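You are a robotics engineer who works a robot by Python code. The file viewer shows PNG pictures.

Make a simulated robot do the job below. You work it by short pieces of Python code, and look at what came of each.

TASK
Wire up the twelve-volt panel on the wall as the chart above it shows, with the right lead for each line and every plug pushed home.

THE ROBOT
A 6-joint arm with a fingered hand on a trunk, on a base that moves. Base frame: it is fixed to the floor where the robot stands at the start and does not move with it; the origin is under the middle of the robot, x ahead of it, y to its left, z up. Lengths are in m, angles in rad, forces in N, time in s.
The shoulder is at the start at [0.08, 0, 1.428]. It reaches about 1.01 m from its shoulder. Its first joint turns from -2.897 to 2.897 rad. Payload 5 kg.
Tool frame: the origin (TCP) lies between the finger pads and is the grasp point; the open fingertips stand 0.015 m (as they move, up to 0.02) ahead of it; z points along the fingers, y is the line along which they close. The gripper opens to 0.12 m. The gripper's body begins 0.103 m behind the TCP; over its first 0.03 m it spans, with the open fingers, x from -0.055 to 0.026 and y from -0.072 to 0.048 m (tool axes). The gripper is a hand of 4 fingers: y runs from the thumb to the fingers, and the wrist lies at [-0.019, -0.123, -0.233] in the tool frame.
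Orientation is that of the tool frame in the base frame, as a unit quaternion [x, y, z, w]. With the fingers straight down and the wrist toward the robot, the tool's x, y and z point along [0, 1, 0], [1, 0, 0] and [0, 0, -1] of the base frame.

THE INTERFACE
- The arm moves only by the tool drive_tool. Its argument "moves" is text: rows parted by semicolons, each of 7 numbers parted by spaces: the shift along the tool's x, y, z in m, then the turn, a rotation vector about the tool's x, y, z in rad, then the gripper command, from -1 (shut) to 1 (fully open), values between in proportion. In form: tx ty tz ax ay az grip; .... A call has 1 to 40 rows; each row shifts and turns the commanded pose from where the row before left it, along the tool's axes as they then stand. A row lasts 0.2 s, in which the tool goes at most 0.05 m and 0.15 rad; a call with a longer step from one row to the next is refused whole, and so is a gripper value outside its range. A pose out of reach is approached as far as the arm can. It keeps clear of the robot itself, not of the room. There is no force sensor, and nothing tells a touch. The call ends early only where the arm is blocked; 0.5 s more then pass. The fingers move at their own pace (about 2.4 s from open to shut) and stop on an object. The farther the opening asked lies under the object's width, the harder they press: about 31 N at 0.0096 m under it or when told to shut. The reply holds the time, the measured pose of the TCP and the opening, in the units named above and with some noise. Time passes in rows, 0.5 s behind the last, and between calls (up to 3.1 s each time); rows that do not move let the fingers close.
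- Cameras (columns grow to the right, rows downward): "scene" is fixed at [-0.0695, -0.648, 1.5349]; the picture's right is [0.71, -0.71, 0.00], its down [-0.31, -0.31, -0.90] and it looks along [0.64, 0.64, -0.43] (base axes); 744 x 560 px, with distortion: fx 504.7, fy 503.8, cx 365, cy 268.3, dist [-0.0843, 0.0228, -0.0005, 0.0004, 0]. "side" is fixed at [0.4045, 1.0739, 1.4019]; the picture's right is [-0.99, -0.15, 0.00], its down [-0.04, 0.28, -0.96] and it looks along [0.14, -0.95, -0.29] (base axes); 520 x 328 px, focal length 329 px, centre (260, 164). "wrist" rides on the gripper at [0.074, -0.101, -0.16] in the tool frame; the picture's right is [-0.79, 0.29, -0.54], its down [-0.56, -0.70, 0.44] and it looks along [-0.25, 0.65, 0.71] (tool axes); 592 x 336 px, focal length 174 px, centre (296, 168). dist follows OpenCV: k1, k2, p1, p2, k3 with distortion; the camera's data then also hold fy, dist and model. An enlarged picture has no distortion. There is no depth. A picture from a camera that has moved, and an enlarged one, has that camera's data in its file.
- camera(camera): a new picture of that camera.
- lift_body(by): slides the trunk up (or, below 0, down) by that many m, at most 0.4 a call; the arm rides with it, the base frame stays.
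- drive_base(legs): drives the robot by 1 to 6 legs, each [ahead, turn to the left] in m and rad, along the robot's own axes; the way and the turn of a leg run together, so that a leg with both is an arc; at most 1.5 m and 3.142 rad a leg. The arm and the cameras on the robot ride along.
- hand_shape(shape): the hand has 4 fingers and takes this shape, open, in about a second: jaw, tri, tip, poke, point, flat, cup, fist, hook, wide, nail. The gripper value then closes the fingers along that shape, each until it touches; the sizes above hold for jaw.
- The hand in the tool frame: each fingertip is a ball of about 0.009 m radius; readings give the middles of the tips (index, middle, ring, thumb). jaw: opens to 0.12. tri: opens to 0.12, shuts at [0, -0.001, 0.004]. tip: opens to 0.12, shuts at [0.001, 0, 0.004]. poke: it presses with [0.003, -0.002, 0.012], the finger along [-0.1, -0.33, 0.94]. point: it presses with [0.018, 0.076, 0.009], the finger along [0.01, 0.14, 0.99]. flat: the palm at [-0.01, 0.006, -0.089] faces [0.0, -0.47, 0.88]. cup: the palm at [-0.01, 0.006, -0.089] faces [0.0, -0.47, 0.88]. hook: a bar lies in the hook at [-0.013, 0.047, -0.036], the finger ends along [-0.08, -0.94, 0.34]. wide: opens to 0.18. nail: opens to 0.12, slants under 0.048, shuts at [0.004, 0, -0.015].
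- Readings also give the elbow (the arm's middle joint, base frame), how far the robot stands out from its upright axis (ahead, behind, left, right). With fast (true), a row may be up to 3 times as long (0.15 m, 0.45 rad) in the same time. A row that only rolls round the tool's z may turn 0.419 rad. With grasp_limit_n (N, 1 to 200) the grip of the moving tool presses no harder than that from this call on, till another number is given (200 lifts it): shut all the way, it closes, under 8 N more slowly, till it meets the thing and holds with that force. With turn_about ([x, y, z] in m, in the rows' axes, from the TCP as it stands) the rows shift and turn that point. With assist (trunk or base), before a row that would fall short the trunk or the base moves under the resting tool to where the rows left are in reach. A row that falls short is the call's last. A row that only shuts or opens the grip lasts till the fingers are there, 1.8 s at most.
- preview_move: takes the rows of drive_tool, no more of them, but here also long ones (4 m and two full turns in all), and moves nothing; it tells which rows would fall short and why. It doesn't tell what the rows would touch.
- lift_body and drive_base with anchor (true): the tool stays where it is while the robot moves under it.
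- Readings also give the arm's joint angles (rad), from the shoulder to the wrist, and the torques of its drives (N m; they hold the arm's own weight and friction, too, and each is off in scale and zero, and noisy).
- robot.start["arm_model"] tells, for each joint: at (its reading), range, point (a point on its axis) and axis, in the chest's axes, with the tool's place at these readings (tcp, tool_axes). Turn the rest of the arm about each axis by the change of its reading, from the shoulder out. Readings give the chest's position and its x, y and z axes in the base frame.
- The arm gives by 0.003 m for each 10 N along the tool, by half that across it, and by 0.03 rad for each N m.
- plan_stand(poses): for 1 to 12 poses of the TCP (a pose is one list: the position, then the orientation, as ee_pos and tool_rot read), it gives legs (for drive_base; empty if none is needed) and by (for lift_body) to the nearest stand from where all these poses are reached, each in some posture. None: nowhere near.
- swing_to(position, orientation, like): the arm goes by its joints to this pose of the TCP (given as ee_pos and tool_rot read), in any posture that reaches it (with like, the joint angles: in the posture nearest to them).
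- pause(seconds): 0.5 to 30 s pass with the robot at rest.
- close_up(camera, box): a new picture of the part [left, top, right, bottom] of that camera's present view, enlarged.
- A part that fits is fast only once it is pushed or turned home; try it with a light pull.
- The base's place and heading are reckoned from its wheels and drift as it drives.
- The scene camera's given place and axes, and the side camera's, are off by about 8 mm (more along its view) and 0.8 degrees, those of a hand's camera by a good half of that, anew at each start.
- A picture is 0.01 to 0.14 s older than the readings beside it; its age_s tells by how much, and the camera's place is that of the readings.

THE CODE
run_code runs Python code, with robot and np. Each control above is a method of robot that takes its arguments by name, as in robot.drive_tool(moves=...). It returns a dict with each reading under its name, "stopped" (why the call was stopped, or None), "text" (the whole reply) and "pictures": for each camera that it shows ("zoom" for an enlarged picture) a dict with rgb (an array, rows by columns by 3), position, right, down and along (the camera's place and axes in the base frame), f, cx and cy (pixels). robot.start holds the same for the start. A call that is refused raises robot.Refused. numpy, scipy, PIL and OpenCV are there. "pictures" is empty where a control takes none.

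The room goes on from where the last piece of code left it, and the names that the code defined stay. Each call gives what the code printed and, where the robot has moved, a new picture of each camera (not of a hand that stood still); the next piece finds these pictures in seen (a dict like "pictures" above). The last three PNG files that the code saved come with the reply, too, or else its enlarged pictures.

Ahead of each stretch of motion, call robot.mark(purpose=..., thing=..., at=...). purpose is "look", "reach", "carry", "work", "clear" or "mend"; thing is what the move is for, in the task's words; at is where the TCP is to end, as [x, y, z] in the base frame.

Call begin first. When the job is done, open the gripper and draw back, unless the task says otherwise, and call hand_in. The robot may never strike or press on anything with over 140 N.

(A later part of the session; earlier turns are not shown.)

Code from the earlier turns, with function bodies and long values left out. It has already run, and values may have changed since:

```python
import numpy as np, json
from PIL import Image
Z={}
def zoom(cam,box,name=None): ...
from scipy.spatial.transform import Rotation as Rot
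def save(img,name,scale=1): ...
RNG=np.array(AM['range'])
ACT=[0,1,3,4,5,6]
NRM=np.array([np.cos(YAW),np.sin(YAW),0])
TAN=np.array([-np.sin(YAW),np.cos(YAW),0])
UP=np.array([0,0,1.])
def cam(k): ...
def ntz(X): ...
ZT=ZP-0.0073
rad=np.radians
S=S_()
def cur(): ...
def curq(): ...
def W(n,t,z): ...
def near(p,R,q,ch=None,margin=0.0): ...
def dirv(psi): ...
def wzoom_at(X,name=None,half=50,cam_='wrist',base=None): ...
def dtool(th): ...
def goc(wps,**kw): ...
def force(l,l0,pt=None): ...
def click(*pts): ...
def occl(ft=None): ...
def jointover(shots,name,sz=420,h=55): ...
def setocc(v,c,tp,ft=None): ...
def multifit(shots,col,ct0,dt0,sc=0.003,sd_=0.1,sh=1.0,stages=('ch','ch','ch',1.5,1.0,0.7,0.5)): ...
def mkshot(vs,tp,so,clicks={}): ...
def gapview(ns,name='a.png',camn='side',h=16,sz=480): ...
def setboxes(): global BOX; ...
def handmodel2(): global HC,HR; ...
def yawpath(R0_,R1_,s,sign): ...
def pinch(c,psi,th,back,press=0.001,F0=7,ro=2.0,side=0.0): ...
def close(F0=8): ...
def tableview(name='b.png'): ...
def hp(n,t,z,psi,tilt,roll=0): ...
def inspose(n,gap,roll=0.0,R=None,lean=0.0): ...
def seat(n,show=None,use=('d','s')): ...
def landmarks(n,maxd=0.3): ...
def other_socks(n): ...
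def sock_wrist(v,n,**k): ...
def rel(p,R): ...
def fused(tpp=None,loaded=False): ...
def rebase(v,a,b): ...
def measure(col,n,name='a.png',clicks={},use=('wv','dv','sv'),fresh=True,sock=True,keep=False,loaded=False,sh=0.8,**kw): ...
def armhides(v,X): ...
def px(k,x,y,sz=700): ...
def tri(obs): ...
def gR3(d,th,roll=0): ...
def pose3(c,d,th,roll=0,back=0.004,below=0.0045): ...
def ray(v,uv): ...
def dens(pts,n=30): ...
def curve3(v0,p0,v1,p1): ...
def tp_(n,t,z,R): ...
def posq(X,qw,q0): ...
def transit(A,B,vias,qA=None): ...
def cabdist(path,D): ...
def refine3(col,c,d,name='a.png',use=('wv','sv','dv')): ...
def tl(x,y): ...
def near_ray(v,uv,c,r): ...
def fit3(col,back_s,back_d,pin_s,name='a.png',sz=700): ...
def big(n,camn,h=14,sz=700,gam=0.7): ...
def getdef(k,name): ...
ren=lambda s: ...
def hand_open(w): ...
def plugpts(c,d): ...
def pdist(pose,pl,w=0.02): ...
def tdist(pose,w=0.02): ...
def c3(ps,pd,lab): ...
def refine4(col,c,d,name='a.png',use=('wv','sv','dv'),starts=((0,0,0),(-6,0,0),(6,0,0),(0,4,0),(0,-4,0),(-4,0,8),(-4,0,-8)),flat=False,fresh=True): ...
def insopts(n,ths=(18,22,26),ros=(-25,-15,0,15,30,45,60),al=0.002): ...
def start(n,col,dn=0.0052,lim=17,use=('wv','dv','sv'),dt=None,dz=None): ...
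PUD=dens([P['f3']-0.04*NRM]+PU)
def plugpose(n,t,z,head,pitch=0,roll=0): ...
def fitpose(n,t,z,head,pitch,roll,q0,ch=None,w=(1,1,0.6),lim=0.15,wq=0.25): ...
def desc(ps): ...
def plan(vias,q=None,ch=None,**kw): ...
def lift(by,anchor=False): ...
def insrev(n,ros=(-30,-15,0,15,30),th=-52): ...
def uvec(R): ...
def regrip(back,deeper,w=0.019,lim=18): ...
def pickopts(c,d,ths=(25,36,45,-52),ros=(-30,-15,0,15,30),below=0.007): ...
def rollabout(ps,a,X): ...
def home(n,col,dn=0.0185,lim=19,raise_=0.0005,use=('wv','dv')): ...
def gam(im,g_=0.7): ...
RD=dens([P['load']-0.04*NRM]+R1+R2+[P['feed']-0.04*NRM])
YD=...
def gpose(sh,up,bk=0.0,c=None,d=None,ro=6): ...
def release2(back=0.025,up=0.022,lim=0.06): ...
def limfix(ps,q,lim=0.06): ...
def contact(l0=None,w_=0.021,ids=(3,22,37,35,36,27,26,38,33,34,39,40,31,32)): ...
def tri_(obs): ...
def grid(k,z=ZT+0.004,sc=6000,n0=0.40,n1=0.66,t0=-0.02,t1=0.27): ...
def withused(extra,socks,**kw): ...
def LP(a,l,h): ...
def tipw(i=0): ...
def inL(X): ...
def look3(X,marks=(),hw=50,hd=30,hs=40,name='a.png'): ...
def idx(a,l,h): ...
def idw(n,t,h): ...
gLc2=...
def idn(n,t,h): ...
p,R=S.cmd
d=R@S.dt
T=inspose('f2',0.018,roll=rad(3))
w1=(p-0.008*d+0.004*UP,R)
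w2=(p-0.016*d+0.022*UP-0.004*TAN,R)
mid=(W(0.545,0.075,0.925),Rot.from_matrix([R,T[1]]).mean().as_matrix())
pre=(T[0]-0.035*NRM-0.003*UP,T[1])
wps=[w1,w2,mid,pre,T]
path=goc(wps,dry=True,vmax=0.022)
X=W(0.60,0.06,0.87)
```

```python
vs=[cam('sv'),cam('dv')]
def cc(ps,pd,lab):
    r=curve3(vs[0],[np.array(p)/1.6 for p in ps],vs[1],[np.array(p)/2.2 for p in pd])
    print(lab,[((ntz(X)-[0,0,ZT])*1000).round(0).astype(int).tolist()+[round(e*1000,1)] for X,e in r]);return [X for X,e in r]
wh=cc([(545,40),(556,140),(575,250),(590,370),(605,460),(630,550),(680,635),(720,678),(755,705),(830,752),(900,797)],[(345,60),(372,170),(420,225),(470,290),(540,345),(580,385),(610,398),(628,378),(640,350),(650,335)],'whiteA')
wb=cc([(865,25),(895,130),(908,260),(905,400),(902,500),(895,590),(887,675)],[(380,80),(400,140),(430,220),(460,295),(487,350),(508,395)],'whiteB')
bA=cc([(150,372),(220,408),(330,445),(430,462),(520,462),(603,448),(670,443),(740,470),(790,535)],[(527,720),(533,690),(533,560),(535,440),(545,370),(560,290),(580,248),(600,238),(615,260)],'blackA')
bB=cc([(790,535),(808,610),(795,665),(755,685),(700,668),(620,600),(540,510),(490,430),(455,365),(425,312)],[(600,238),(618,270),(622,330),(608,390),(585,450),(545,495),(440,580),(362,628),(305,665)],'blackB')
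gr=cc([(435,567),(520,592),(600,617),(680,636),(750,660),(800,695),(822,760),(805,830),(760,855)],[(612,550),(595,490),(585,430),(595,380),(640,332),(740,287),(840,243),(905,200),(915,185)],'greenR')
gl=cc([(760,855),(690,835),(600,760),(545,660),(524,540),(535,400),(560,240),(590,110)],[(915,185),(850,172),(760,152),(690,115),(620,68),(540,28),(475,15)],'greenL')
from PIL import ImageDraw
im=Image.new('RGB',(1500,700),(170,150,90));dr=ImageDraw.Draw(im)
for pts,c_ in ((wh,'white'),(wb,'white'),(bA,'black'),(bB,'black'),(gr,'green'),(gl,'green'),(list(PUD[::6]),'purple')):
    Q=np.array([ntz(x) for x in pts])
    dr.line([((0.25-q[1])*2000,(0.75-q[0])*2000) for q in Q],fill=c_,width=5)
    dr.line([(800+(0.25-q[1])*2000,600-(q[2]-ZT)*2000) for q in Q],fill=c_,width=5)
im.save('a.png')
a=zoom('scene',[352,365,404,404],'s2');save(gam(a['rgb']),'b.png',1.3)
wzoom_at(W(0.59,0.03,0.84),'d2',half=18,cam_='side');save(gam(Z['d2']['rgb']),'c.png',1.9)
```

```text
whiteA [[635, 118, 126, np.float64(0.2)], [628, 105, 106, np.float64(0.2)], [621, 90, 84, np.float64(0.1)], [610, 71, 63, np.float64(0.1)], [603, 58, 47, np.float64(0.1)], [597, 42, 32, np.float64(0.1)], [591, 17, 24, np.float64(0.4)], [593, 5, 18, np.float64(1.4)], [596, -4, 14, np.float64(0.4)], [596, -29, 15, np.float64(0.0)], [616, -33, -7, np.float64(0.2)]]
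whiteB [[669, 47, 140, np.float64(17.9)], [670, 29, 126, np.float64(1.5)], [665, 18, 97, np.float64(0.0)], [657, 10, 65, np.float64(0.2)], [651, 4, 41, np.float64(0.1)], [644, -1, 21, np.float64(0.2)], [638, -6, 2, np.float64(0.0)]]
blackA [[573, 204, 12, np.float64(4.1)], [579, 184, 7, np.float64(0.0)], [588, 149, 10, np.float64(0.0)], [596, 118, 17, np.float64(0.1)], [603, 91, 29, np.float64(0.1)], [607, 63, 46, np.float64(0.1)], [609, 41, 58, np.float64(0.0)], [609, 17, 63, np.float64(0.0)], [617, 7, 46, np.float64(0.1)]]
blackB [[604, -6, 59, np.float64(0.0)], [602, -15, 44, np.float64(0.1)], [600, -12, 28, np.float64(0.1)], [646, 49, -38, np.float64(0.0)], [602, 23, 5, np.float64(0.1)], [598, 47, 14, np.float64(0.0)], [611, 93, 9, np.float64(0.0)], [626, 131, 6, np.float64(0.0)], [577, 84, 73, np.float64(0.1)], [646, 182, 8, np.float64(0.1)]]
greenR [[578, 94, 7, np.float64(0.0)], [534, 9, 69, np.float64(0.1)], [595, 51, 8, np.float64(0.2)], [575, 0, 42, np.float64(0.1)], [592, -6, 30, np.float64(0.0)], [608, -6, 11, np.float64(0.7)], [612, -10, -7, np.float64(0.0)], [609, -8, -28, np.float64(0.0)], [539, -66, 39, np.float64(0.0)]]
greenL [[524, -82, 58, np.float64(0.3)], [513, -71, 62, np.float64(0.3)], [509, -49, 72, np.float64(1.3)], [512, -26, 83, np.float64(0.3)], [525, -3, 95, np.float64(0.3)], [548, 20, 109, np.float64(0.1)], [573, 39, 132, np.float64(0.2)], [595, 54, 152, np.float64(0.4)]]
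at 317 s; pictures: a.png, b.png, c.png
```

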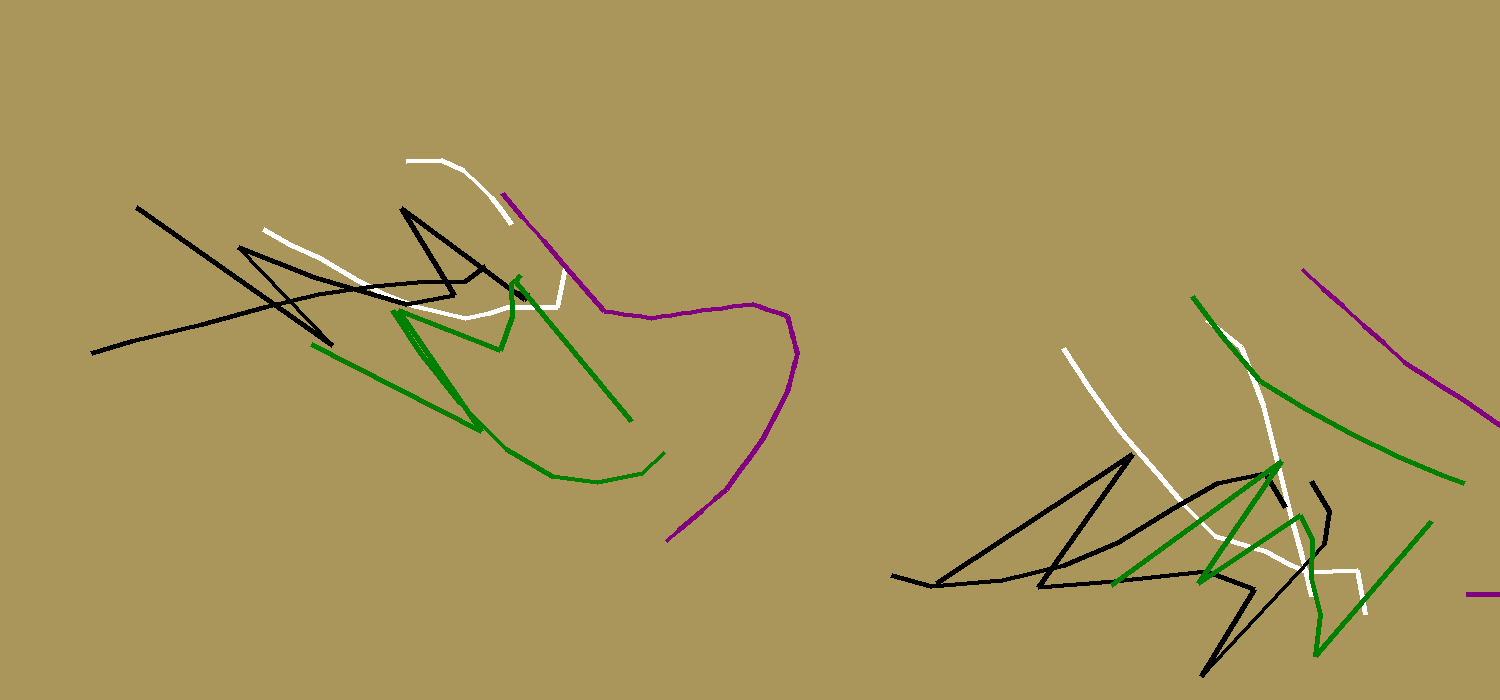

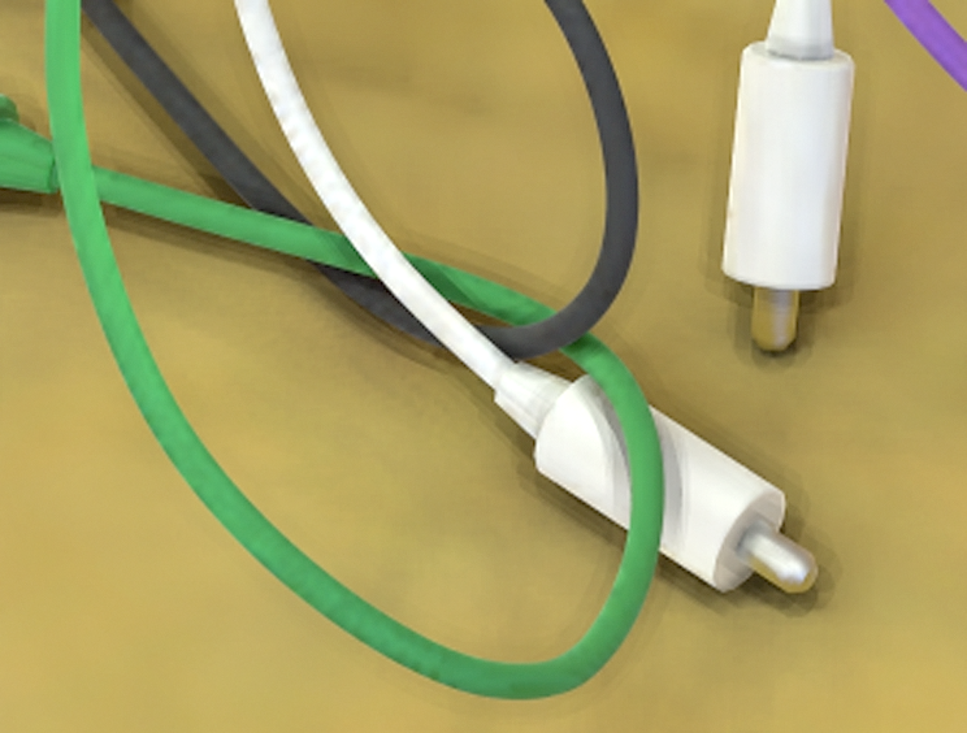

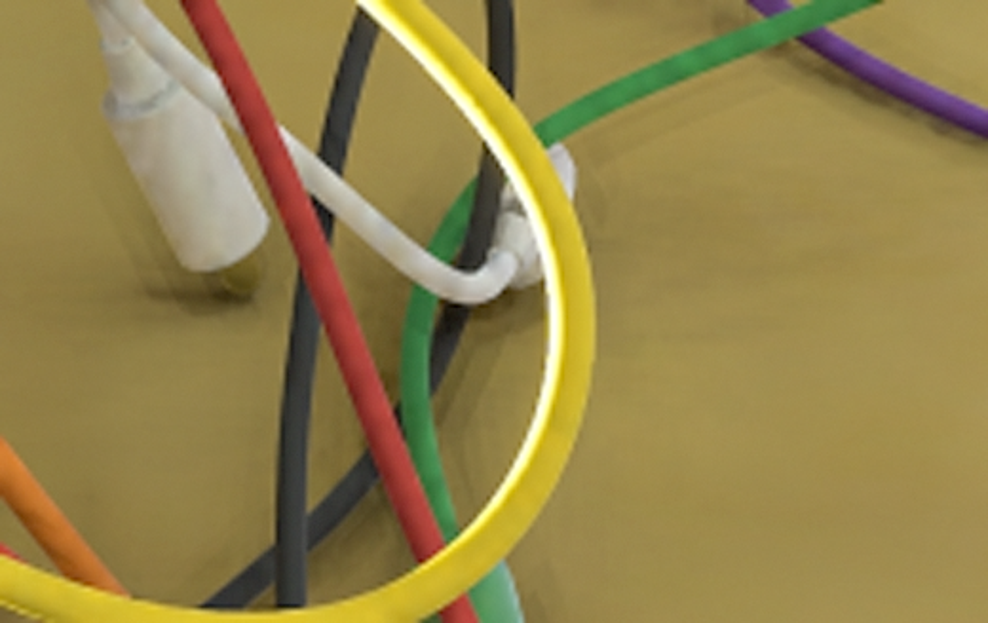

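```python
print(desc(cur()),curq().round(2),RNG[ACT].round(2).tolist())
v1=plan([(0.625,0.06,1.02,-4,8,3),(0.59,0.055,1.10,0,12,3),(0.565,0.05,1.19,5,14,3),(0.545,0.05,1.27,10,16,3),(0.53,0.06,1.33,15,18,3)])
print();_=plan([(0.53,0.06,1.33,15,18,3),(0.50,0.2,1.33,30,18,3),(0.48,0.33,1.30,30,18,3),(0.48,0.2,1.15,20,18,3),(0.5,0.07,0.98,10,10,3),(0.52,-0.03,0.9,0,0,3)])
```

```text
[0.65  0.063 0.985] head -4 pitch 2 roll 3 [-0.31  0.34  0.    1.68 -0.78 -1.86  1.96] [[-2.86, 2.86], [-1.15, 2.16], [0.03, 2.57], [-2.86, 2.86], [-2.01, 2.01], [-3.0, 3.0]]
[0.625 0.06  1.02 ] head 3 pitch 10 roll 2 [-0.33  0.2   1.93 -0.79 -1.76  1.88]
[0.59  0.055 1.1  ] head 8 pitch 14 roll 1 [-0.34  0.18  2.21 -0.82 -1.85  1.7 ]
[0.565 0.05  1.19 ] head 15 pitch 19 roll -6 [-0.39  0.21  2.42 -0.94 -1.86  1.47]
[0.545 0.05  1.27 ] head 13 pitch 18 roll -20 [-0.53  0.34  2.42 -1.32 -1.86  1.24]
[0.53 0.06 1.33] head 12 pitch 17 roll -25 [-0.61  0.47  2.42 -1.5  -1.86  1.06]

[0.53 0.06 1.33] head 12 pitch 17 roll -25 [-0.61  0.47  2.42 -1.5  -1.86  1.07]
[0.5  0.2  1.33] head 31 pitch 19 roll -23 [-0.9   0.48  2.42 -1.45 -1.86  1.09]
[0.48 0.33 1.3 ] head 42 pitch 24 roll -15 [-1.05  0.46  2.32 -1.24 -1.86  1.37]
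[0.48 0.2  1.15] head 28 pitch 21 roll -6 [-0.86  0.06  2.42 -1.07 -1.86  1.69]
[0.5  0.07 0.98] head 18 pitch 11 roll 1 [-0.44 -0.2   2.24 -0.74 -1.59  1.88]
[ 0.52 -0.03  0.9 ] head 7 pitch 2 roll 3 [-0.15 -0.14  2.02 -0.66 -1.53  1.8 ]
at 317 s; pictures: none, as the robot has not moved
```

```python
robot.mark(purpose='mend',thing='white lead caught on the green plug: lift it out of the tangle',at=v1[2][0].round(3).tolist())
path=goc(v1[:3],dry=True,vmax=0.025);print(cabdist(path,RD))
goc(v1[:3],vmax=0.025)
def two(X,hs=100,hd=80,name='a.png'):
    wzoom_at(X,'sv',half=hs,cam_='scene');wzoom_at(X,'dv',half=hd,cam_='side')
    save(gam(Z['sv']['rgb']),name,1.6);save(gam(Z['dv']['rgb']),'b.png',2.2)
two(W(0.57,0.05,0.98),hs=150,hd=110)
```

```text
rows 11 max joint step 0.12 limit margin 0.15 clearance 0.028 (row,sphere,box (0, 27, 15)) q_end [-0.39  0.21  0.    2.42 -0.94 -1.86  1.47]
[0.038, 0.051, 0.072, 0.095, 0.118, 0.142, 0.165, 0.188, 0.211, 0.226, 0.234]
rows 11 max joint step 0.12 limit margin 0.15 clearance 0.028 (row,sphere,box (0, 27, 15)) q_end [-0.39  0.21  0.    2.42 -0.94 -1.86  1.47]
t=319.6 ntz [0.5661 0.0463 1.1789] open 0.006 err mm [-0.4 -0.9 -0.3] rot [ 1.  3. -5.] tips [0.0057, 0.0137, -0.015] [0.0026, -0.0145, -0.0158]
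at 320 s; pictures: scene, wrist, side, a.png, b.png
```

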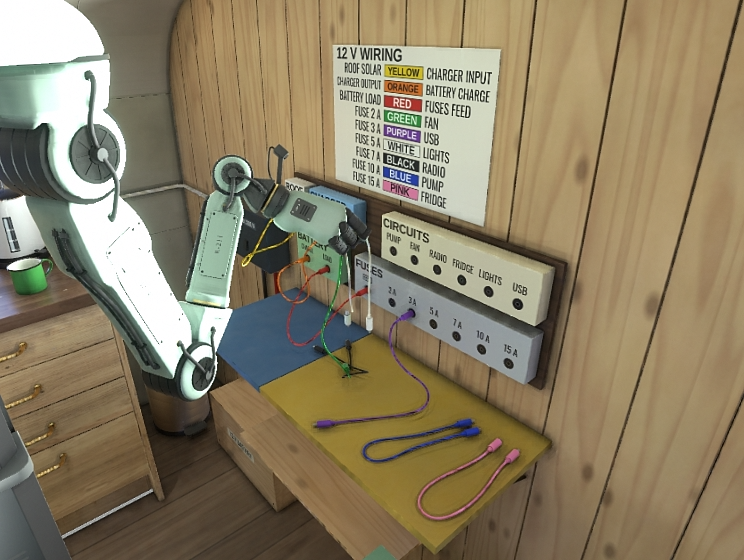

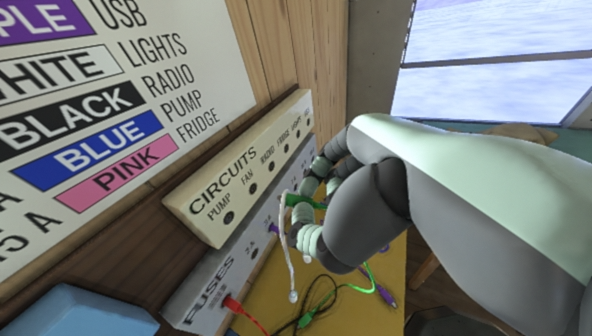

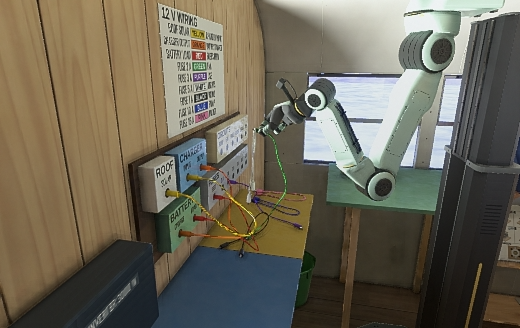

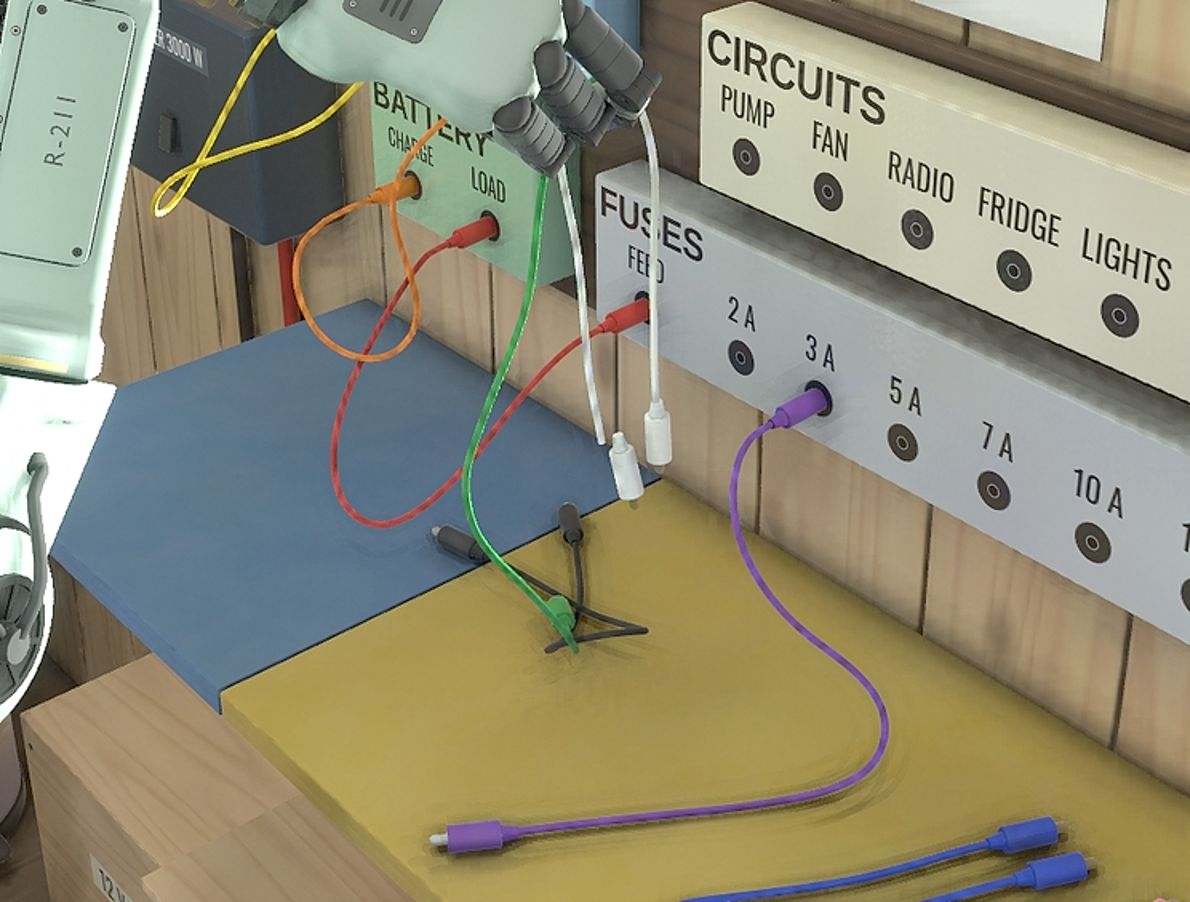

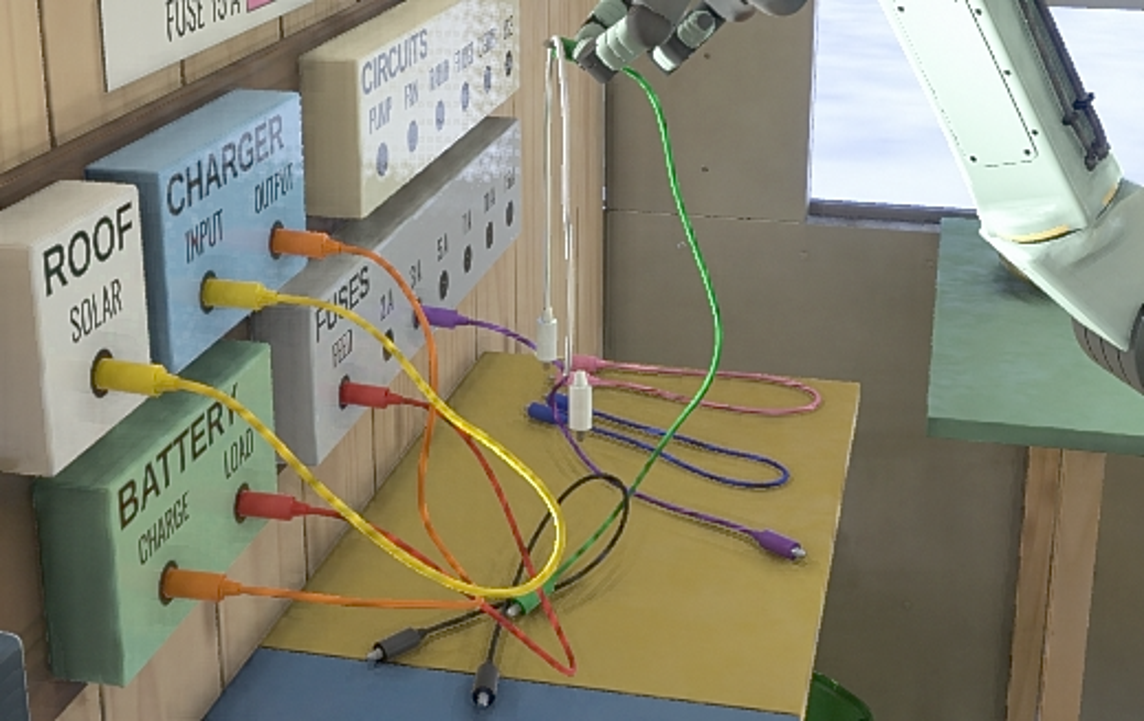

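```python
X=W(0.57,0.08,0.85)
look3(X,hw=70,hd=45,hs=50)
two(W(0.57,0.05,1.0),hs=150,hd=110,name='c.png')
```

```text
at 324 s; pictures: a.png, c.png, b.png
```

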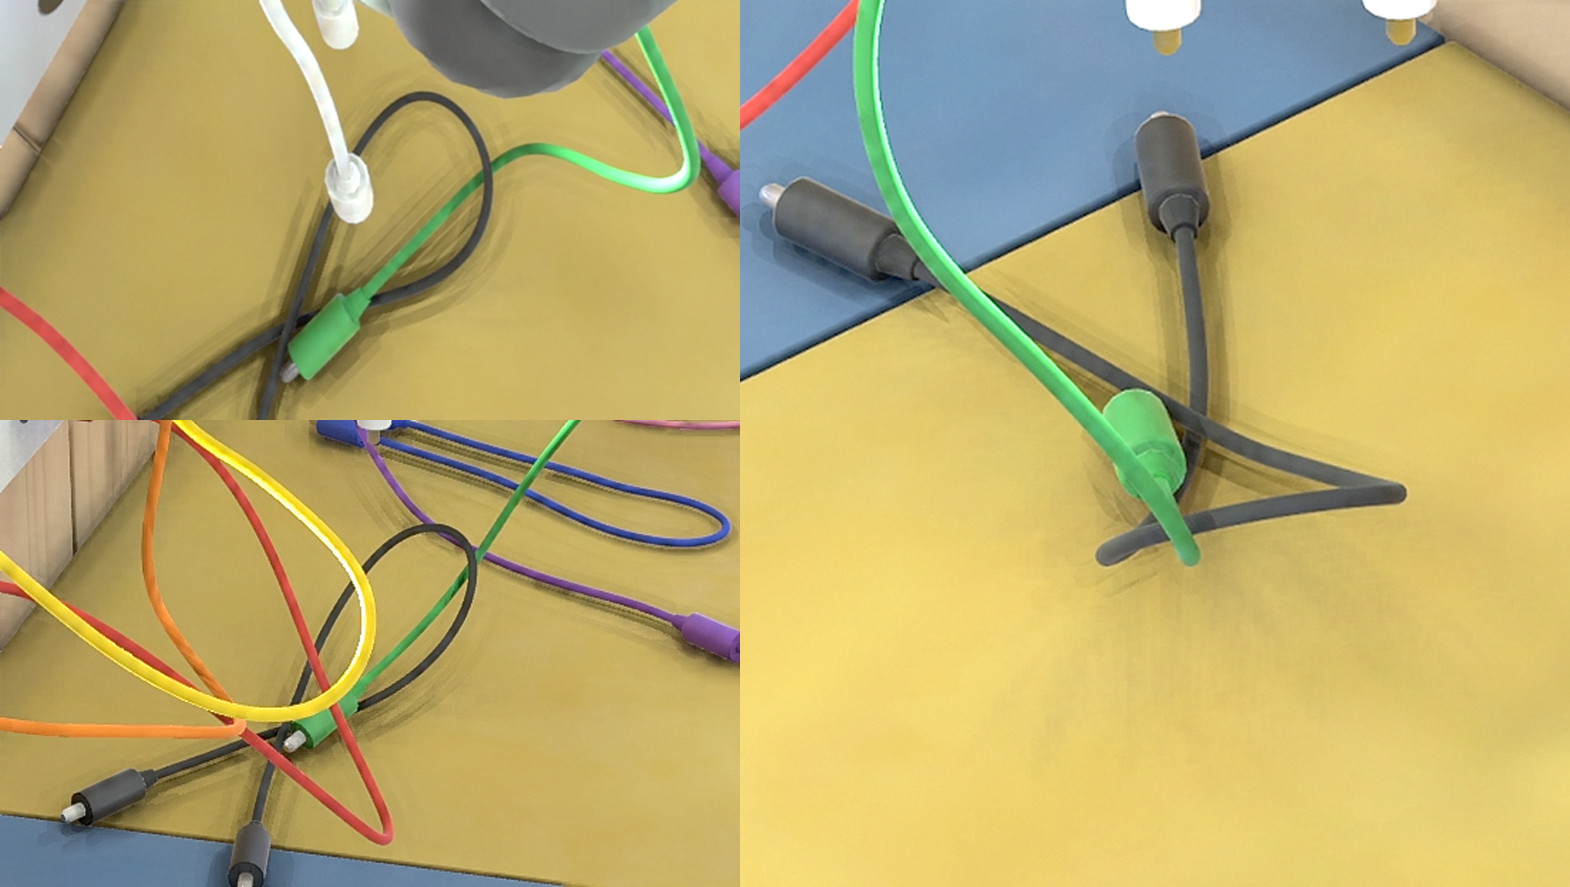

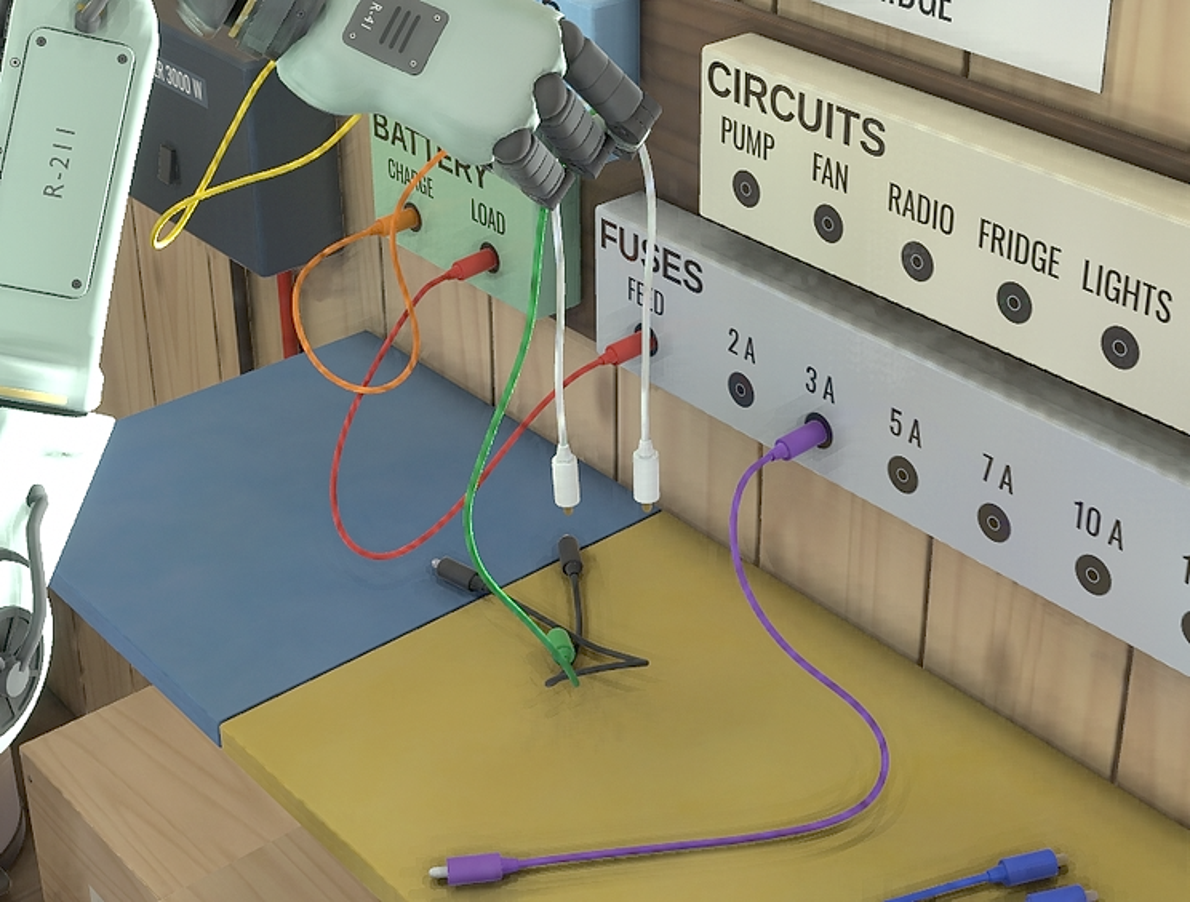

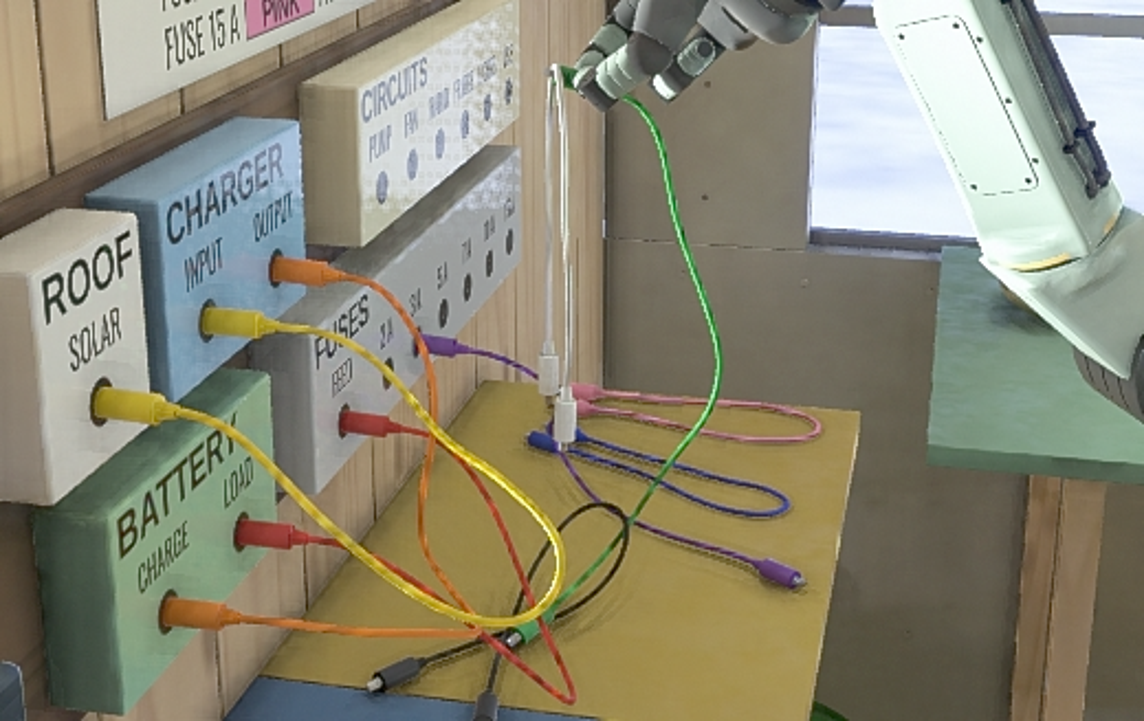

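```python
vs=[cam('sv'),cam('dv')]
def tt(ps,pd): return tri_([('sv',np.array(ps)/1.6),('dv',np.array(pd)/2.2)])
wA_=tt((568,513),(565,450));wB_=tt((647,511),(550,404))
p,R=cur();pin=p+R@(S.ct+0.018*S.dt)
print(ntz(wA_),ntz(wB_),'pin',ntz(pin),np.linalg.norm(wA_-wB_))
print(ntz(tt((577,682),(628,522))))
v2=plan([(0.535,0.03,1.26,15,18,-10),(0.50,0.04,1.315,30,20,-12),(0.47,0.16,1.285,55,20,-5),(0.455,0.31,1.19,78,18,0),(0.453,0.402,1.10,86,15,0)])
v3=plan([(0.453,0.40,1.06,86,12,0),(0.445,0.33,1.035,86,5,0),(0.437,0.255,0.975,86,-10,0),(0.437,0.20,0.915,86,-25,0),(0.44,0.15,0.92,80,-25,0)],q=near(*v2[-1],np.array([-0.5,0.1,0,2.3,-1,-1.5,0.5])))
path=goc(v2+v3,dry=True,vmax=0.03)
print('red',cabdist(path,RD));print('yel',cabdist(path,YD))
```

```text
[0.5678 0.0733 0.946 ] [0.5887 0.0294 0.9595] pin [0.5808 0.0544 1.1954] 0.05047533010708105
[0.5335 0.0246 0.8739]
[0.535 0.03  1.26 ] head 14 pitch 16 roll -28 [-0.53  0.23  2.42 -1.39 -1.75  1.27]
[0.5   0.04  1.315] head 22 pitch 25 roll -52 [-0.65  0.08  2.42 -1.71 -1.47  1.44]
[0.47  0.16  1.285] head 53 pitch 29 roll -60 [-0.89 -0.15  2.42 -1.7  -1.25  1.77]
[0.455 0.31  1.19 ] head 84 pitch 25 roll -41 [-0.88 -0.23  2.42 -0.97 -0.88  1.59]
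[0.453 0.402 1.1  ] head 93 pitch 16 roll -3 [-0.68  0.07  2.28 -0.04 -1.4   1.  ]
[0.453 0.4   1.06 ] head 94 pitch 13 roll -2 [-0.68  0.05  2.22 -0.04 -1.36  0.97]
[0.445 0.33  1.035] head 93 pitch 6 roll -1 [-0.58 -0.05  2.3  -0.03 -1.42  0.83]
[0.437 0.255 0.975] head 94 pitch -9 roll 1 [-0.52 -0.14  2.3  -0.14 -1.46  0.66]
[0.437 0.2   0.915] head 94 pitch -23 roll 3 [-0.53 -0.19  2.2  -0.32 -1.45  0.56]
[0.44 0.15 0.92] head 88 pitch -23 roll 3 [-0.41 -0.23  2.25 -0.32 -1.45  0.54]
rows 38 max joint step 0.18 limit margin 0.09 clearance 0.099 (row,sphere,box (35, 27, 6)) q_end [-0.41 -0.23  0.    2.25 -0.32 -1.45  0.54]
red [0.241, 0.255, 0.275, 0.292, 0.309, 0.327, 0.339, 0.342, 0.339, 0.333, 0.328, 0.324, 0.322, 0.319, 0.306, 0.293, 0.281, 0.268, 0.251, 0.239, 0.224, 0.21, 0.198, 0.185, 0.171, 0.15, 0.13, 0.123, 0.121, 0.114, 0.104, 0.093, 0.085, 0.075, 0.069, 0.069, 0.076, 0.081]
yel [0.268, 0.279, 0.293, 0.298, 0.296, 0.296, 0.291, 0.288, 0.301, 0.296, 0.275, 0.255, 0.237, 0.22, 0.204, 0.188, 0.174, 0.162, 0.149, 0.131, 0.115, 0.098, 0.083, 0.068, 0.055, 0.038, 0.024, 0.022, 0.037, 0.056, 0.077, 0.099, 0.12, 0.13, 0.143, 0.17, 0.19, 0.199]
at 324 s; pictures: none, as the robot has not moved
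```

```python
v2=plan([(0.54,0.035,1.26,12,14,-15),(0.525,0.035,1.32,12,14,-25),(0.52,0.04,1.37,12,14,-30)])
robot.mark(purpose='mend',thing='green lead: draw its free end out of the black loop',at=v2[-1][0].round(3).tolist())
goc(v2,vmax=0.025,ramp=3)
two(W(0.55,0.05,1.05),hs=190,hd=140)
```

```text
[0.54  0.035 1.26 ] head 14 pitch 12 roll -24 [-0.51  0.31  2.42 -1.34 -1.84  1.14]
[0.525 0.035 1.32 ] head 13 pitch 11 roll -33 [-0.58  0.39  2.42 -1.55 -1.77  0.98]
[0.52 0.04 1.37] head 12 pitch 10 roll -36 [-0.61  0.52  2.42 -1.62 -1.74  0.82]
rows 10 max joint step 0.12 limit margin 0.14 clearance 0.129 (row,sphere,box (0, 27, 1)) q_end [-0.61  0.52  0.    2.42 -1.62 -1.74  0.82]
t=326.5 ntz [0.5201 0.0326 1.3621] open 0.006 err mm [-0.6  0.6  0. ] rot [ 4.  2. -1.] tips [0.0057, 0.0137, -0.015] [0.003, -0.0127, -0.0157]
at 327 s; pictures: scene, wrist, side, a.png, b.png
```

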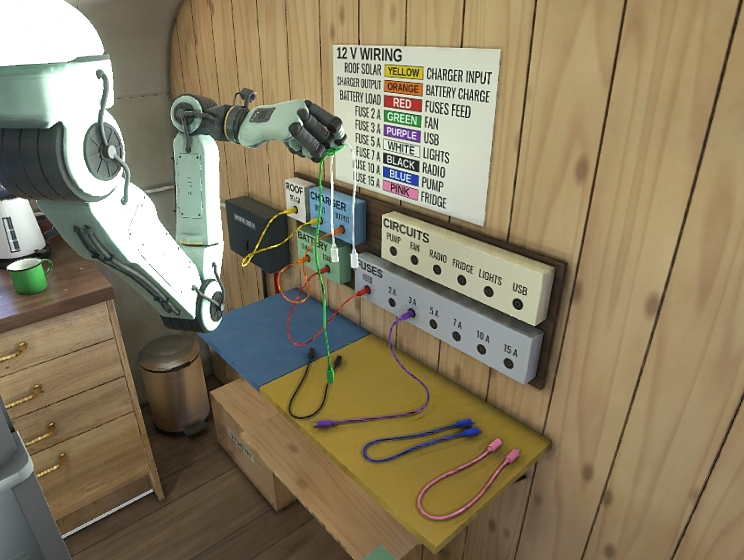

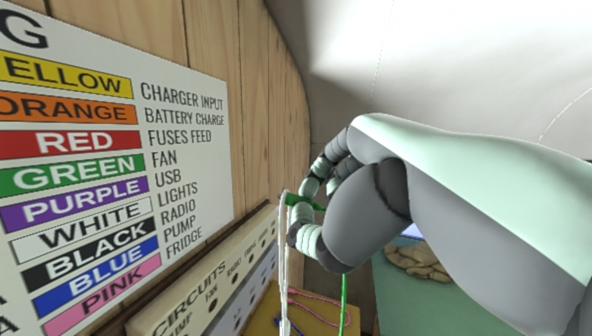

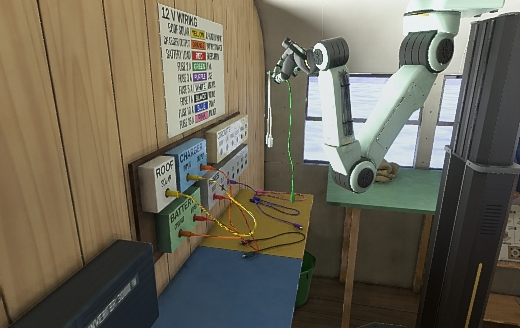

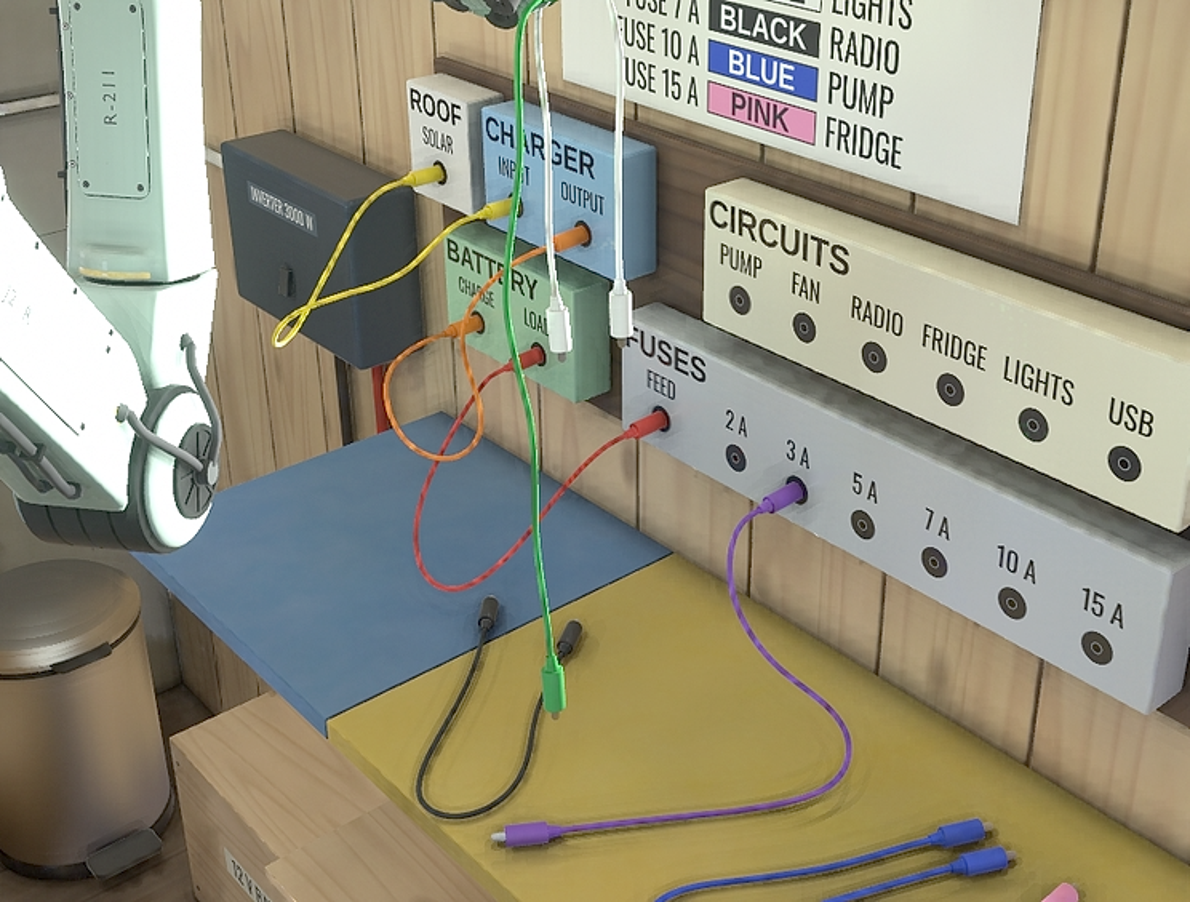

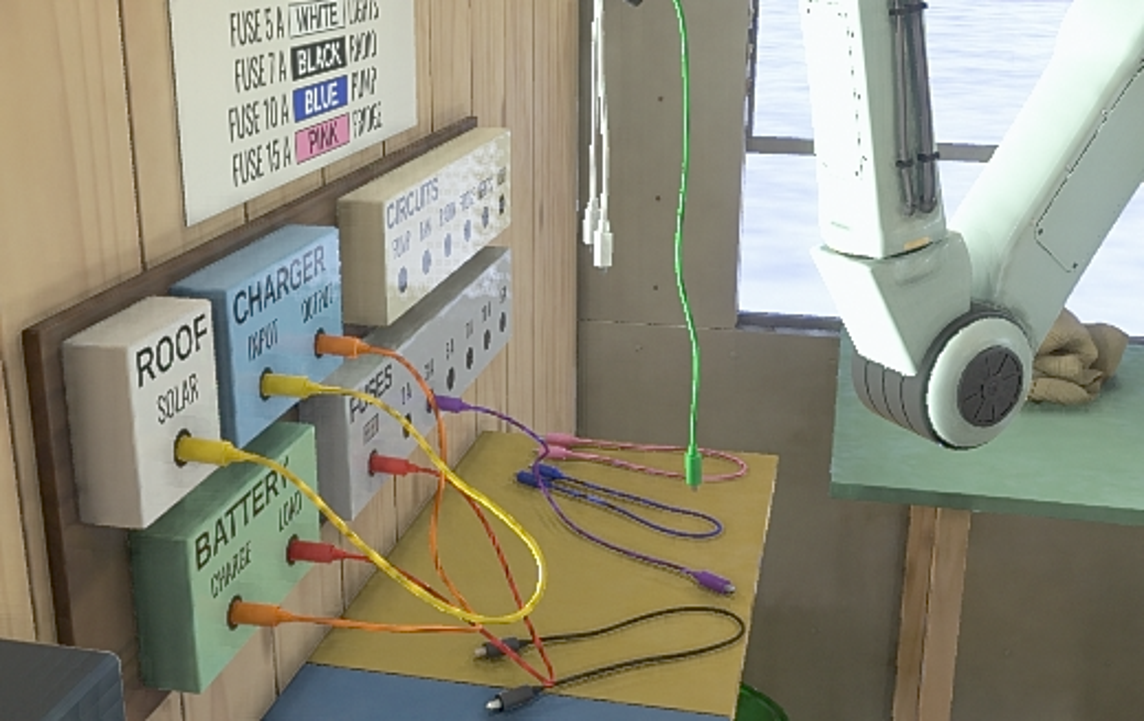

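```python
v2=plan([(0.52,0.09,1.30,25,14,-30),(0.50,0.20,1.235,48,16,-25),(0.47,0.32,1.16,72,16,-12),(0.455,0.40,1.095,86,14,0)])
path=goc(v2,dry=True,vmax=0.028,ramp=4);print('yel',cabdist(path,YD)[-6:])
p,R=v2[-1];print('pin',ntz(p+R@(S.ct+0.018*S.dt)))
robot.mark(purpose='mend',thing='white lead: lay it on a free part of the table',at=v2[-1][0].round(3).tolist())
goc(v2,vmax=0.028,ramp=4)
```

```text
[0.52 0.09 1.3 ] head 25 pitch 11 roll -41 [-0.71  0.24  2.42 -1.53 -1.62  1.09]
[0.5   0.2   1.235] head 50 pitch 15 roll -42 [-0.89  0.    2.42 -1.35 -1.42  1.37]
[0.47 0.32 1.16] head 77 pitch 17 roll -28 [-0.87 -0.1   2.42 -0.77 -1.2   1.32]
[0.455 0.4   1.095] head 93 pitch 15 roll -3 [-0.67  0.08  2.27 -0.03 -1.42  0.98]
rows 22 max joint step 0.15 limit margin 0.13 clearance 0.142 (row,sphere,box (19, 25, 11)) q_end [-0.67  0.08  0.    2.27 -0.03 -1.42  0.98]
yel [0.089, 0.077, 0.065, 0.057, 0.051, 0.048]
pin [0.4528 0.4172 1.0997]
rows 22 max joint step 0.15 limit margin 0.13 clearance 0.142 (row,sphere,box (19, 25, 11)) q_end [-0.67  0.08  0.    2.27 -0.03 -1.42  0.98]
t=332.5 ntz [0.4573 0.4022 1.0838] open 0.0057 err mm [-0.1  1.9 -0.2] rot [ 3.  3. -4.] tips [0.0049, 0.0119, -0.0132] [0.0029, -0.0145, -0.0165]
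at 333 s; pictures: scene, wrist, side
```

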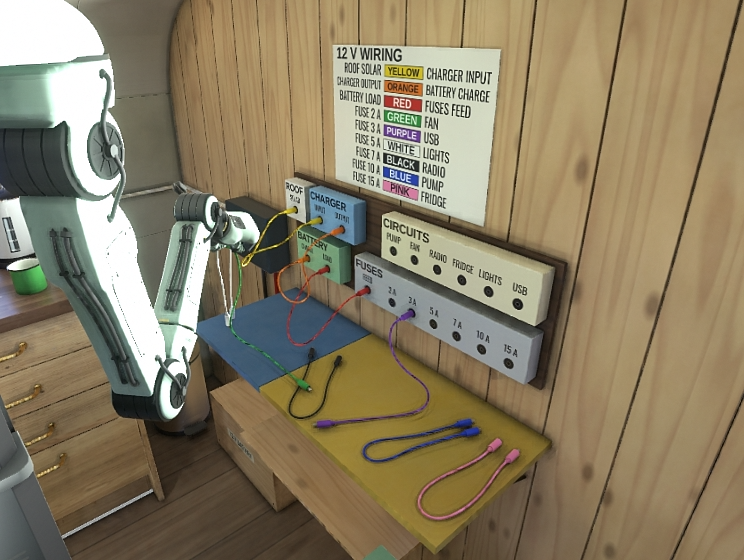

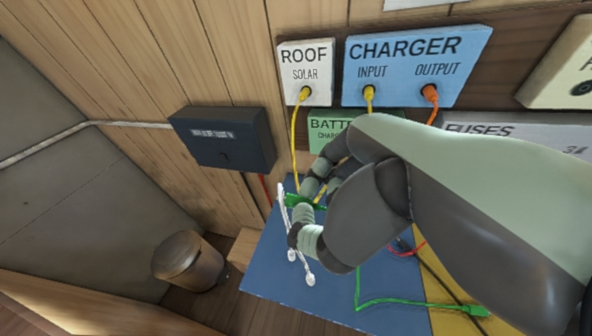

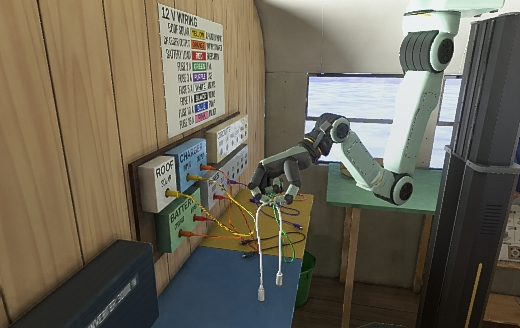

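```python
two(W(0.46,0.33,0.93),hs=120,hd=150)
```

```text
at 334 s; pictures: a.png, b.png
```

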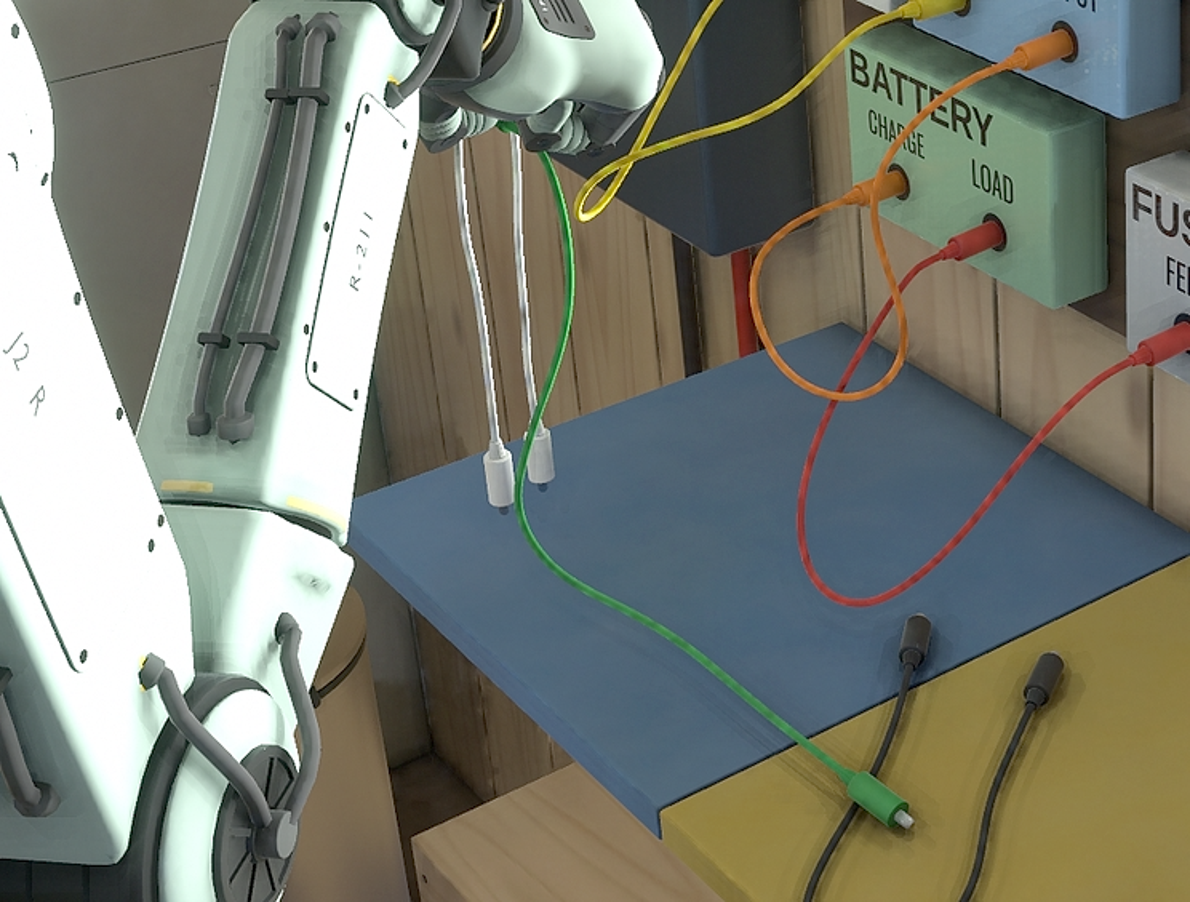

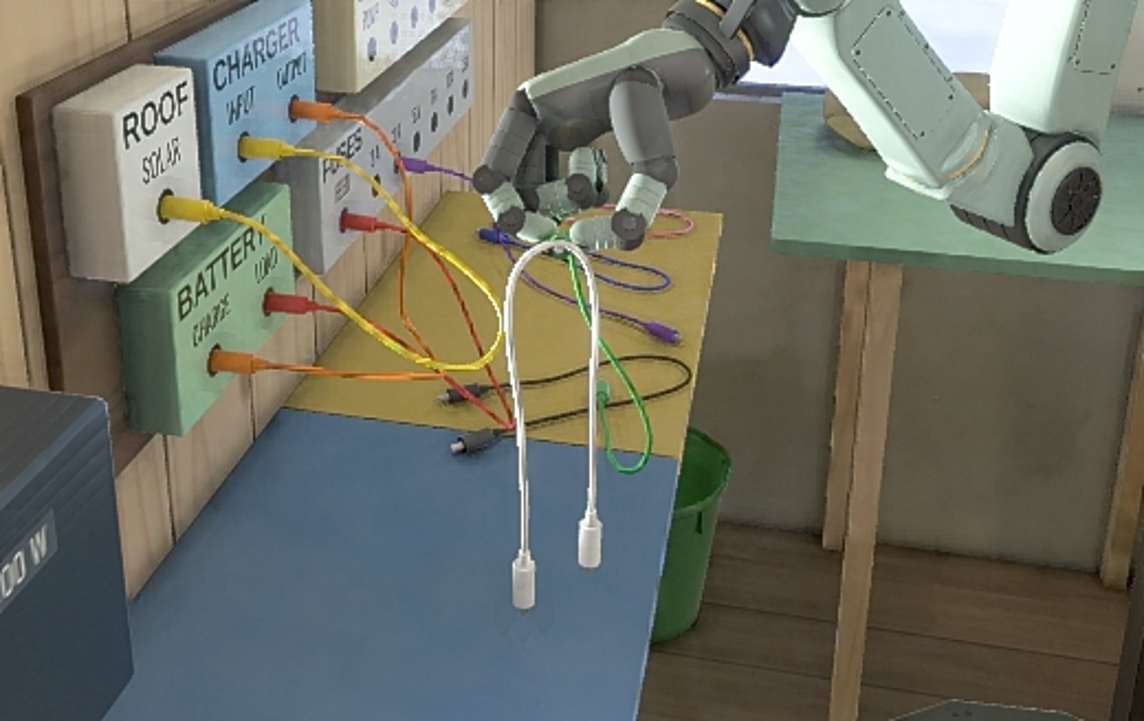

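```python
a_=tt((543,490),(524,612));b_=tt((504,513),(589,570));print(ntz(a_),ntz(b_),np.linalg.norm(a_-b_))
two(W(0.46,0.33,0.93),hs=120,hd=150)
```

```text
[0.4715 0.4338 0.8516] [0.4345 0.4031 0.8665] 0.05029037072189219
at 334 s; pictures: a.png, b.png
```

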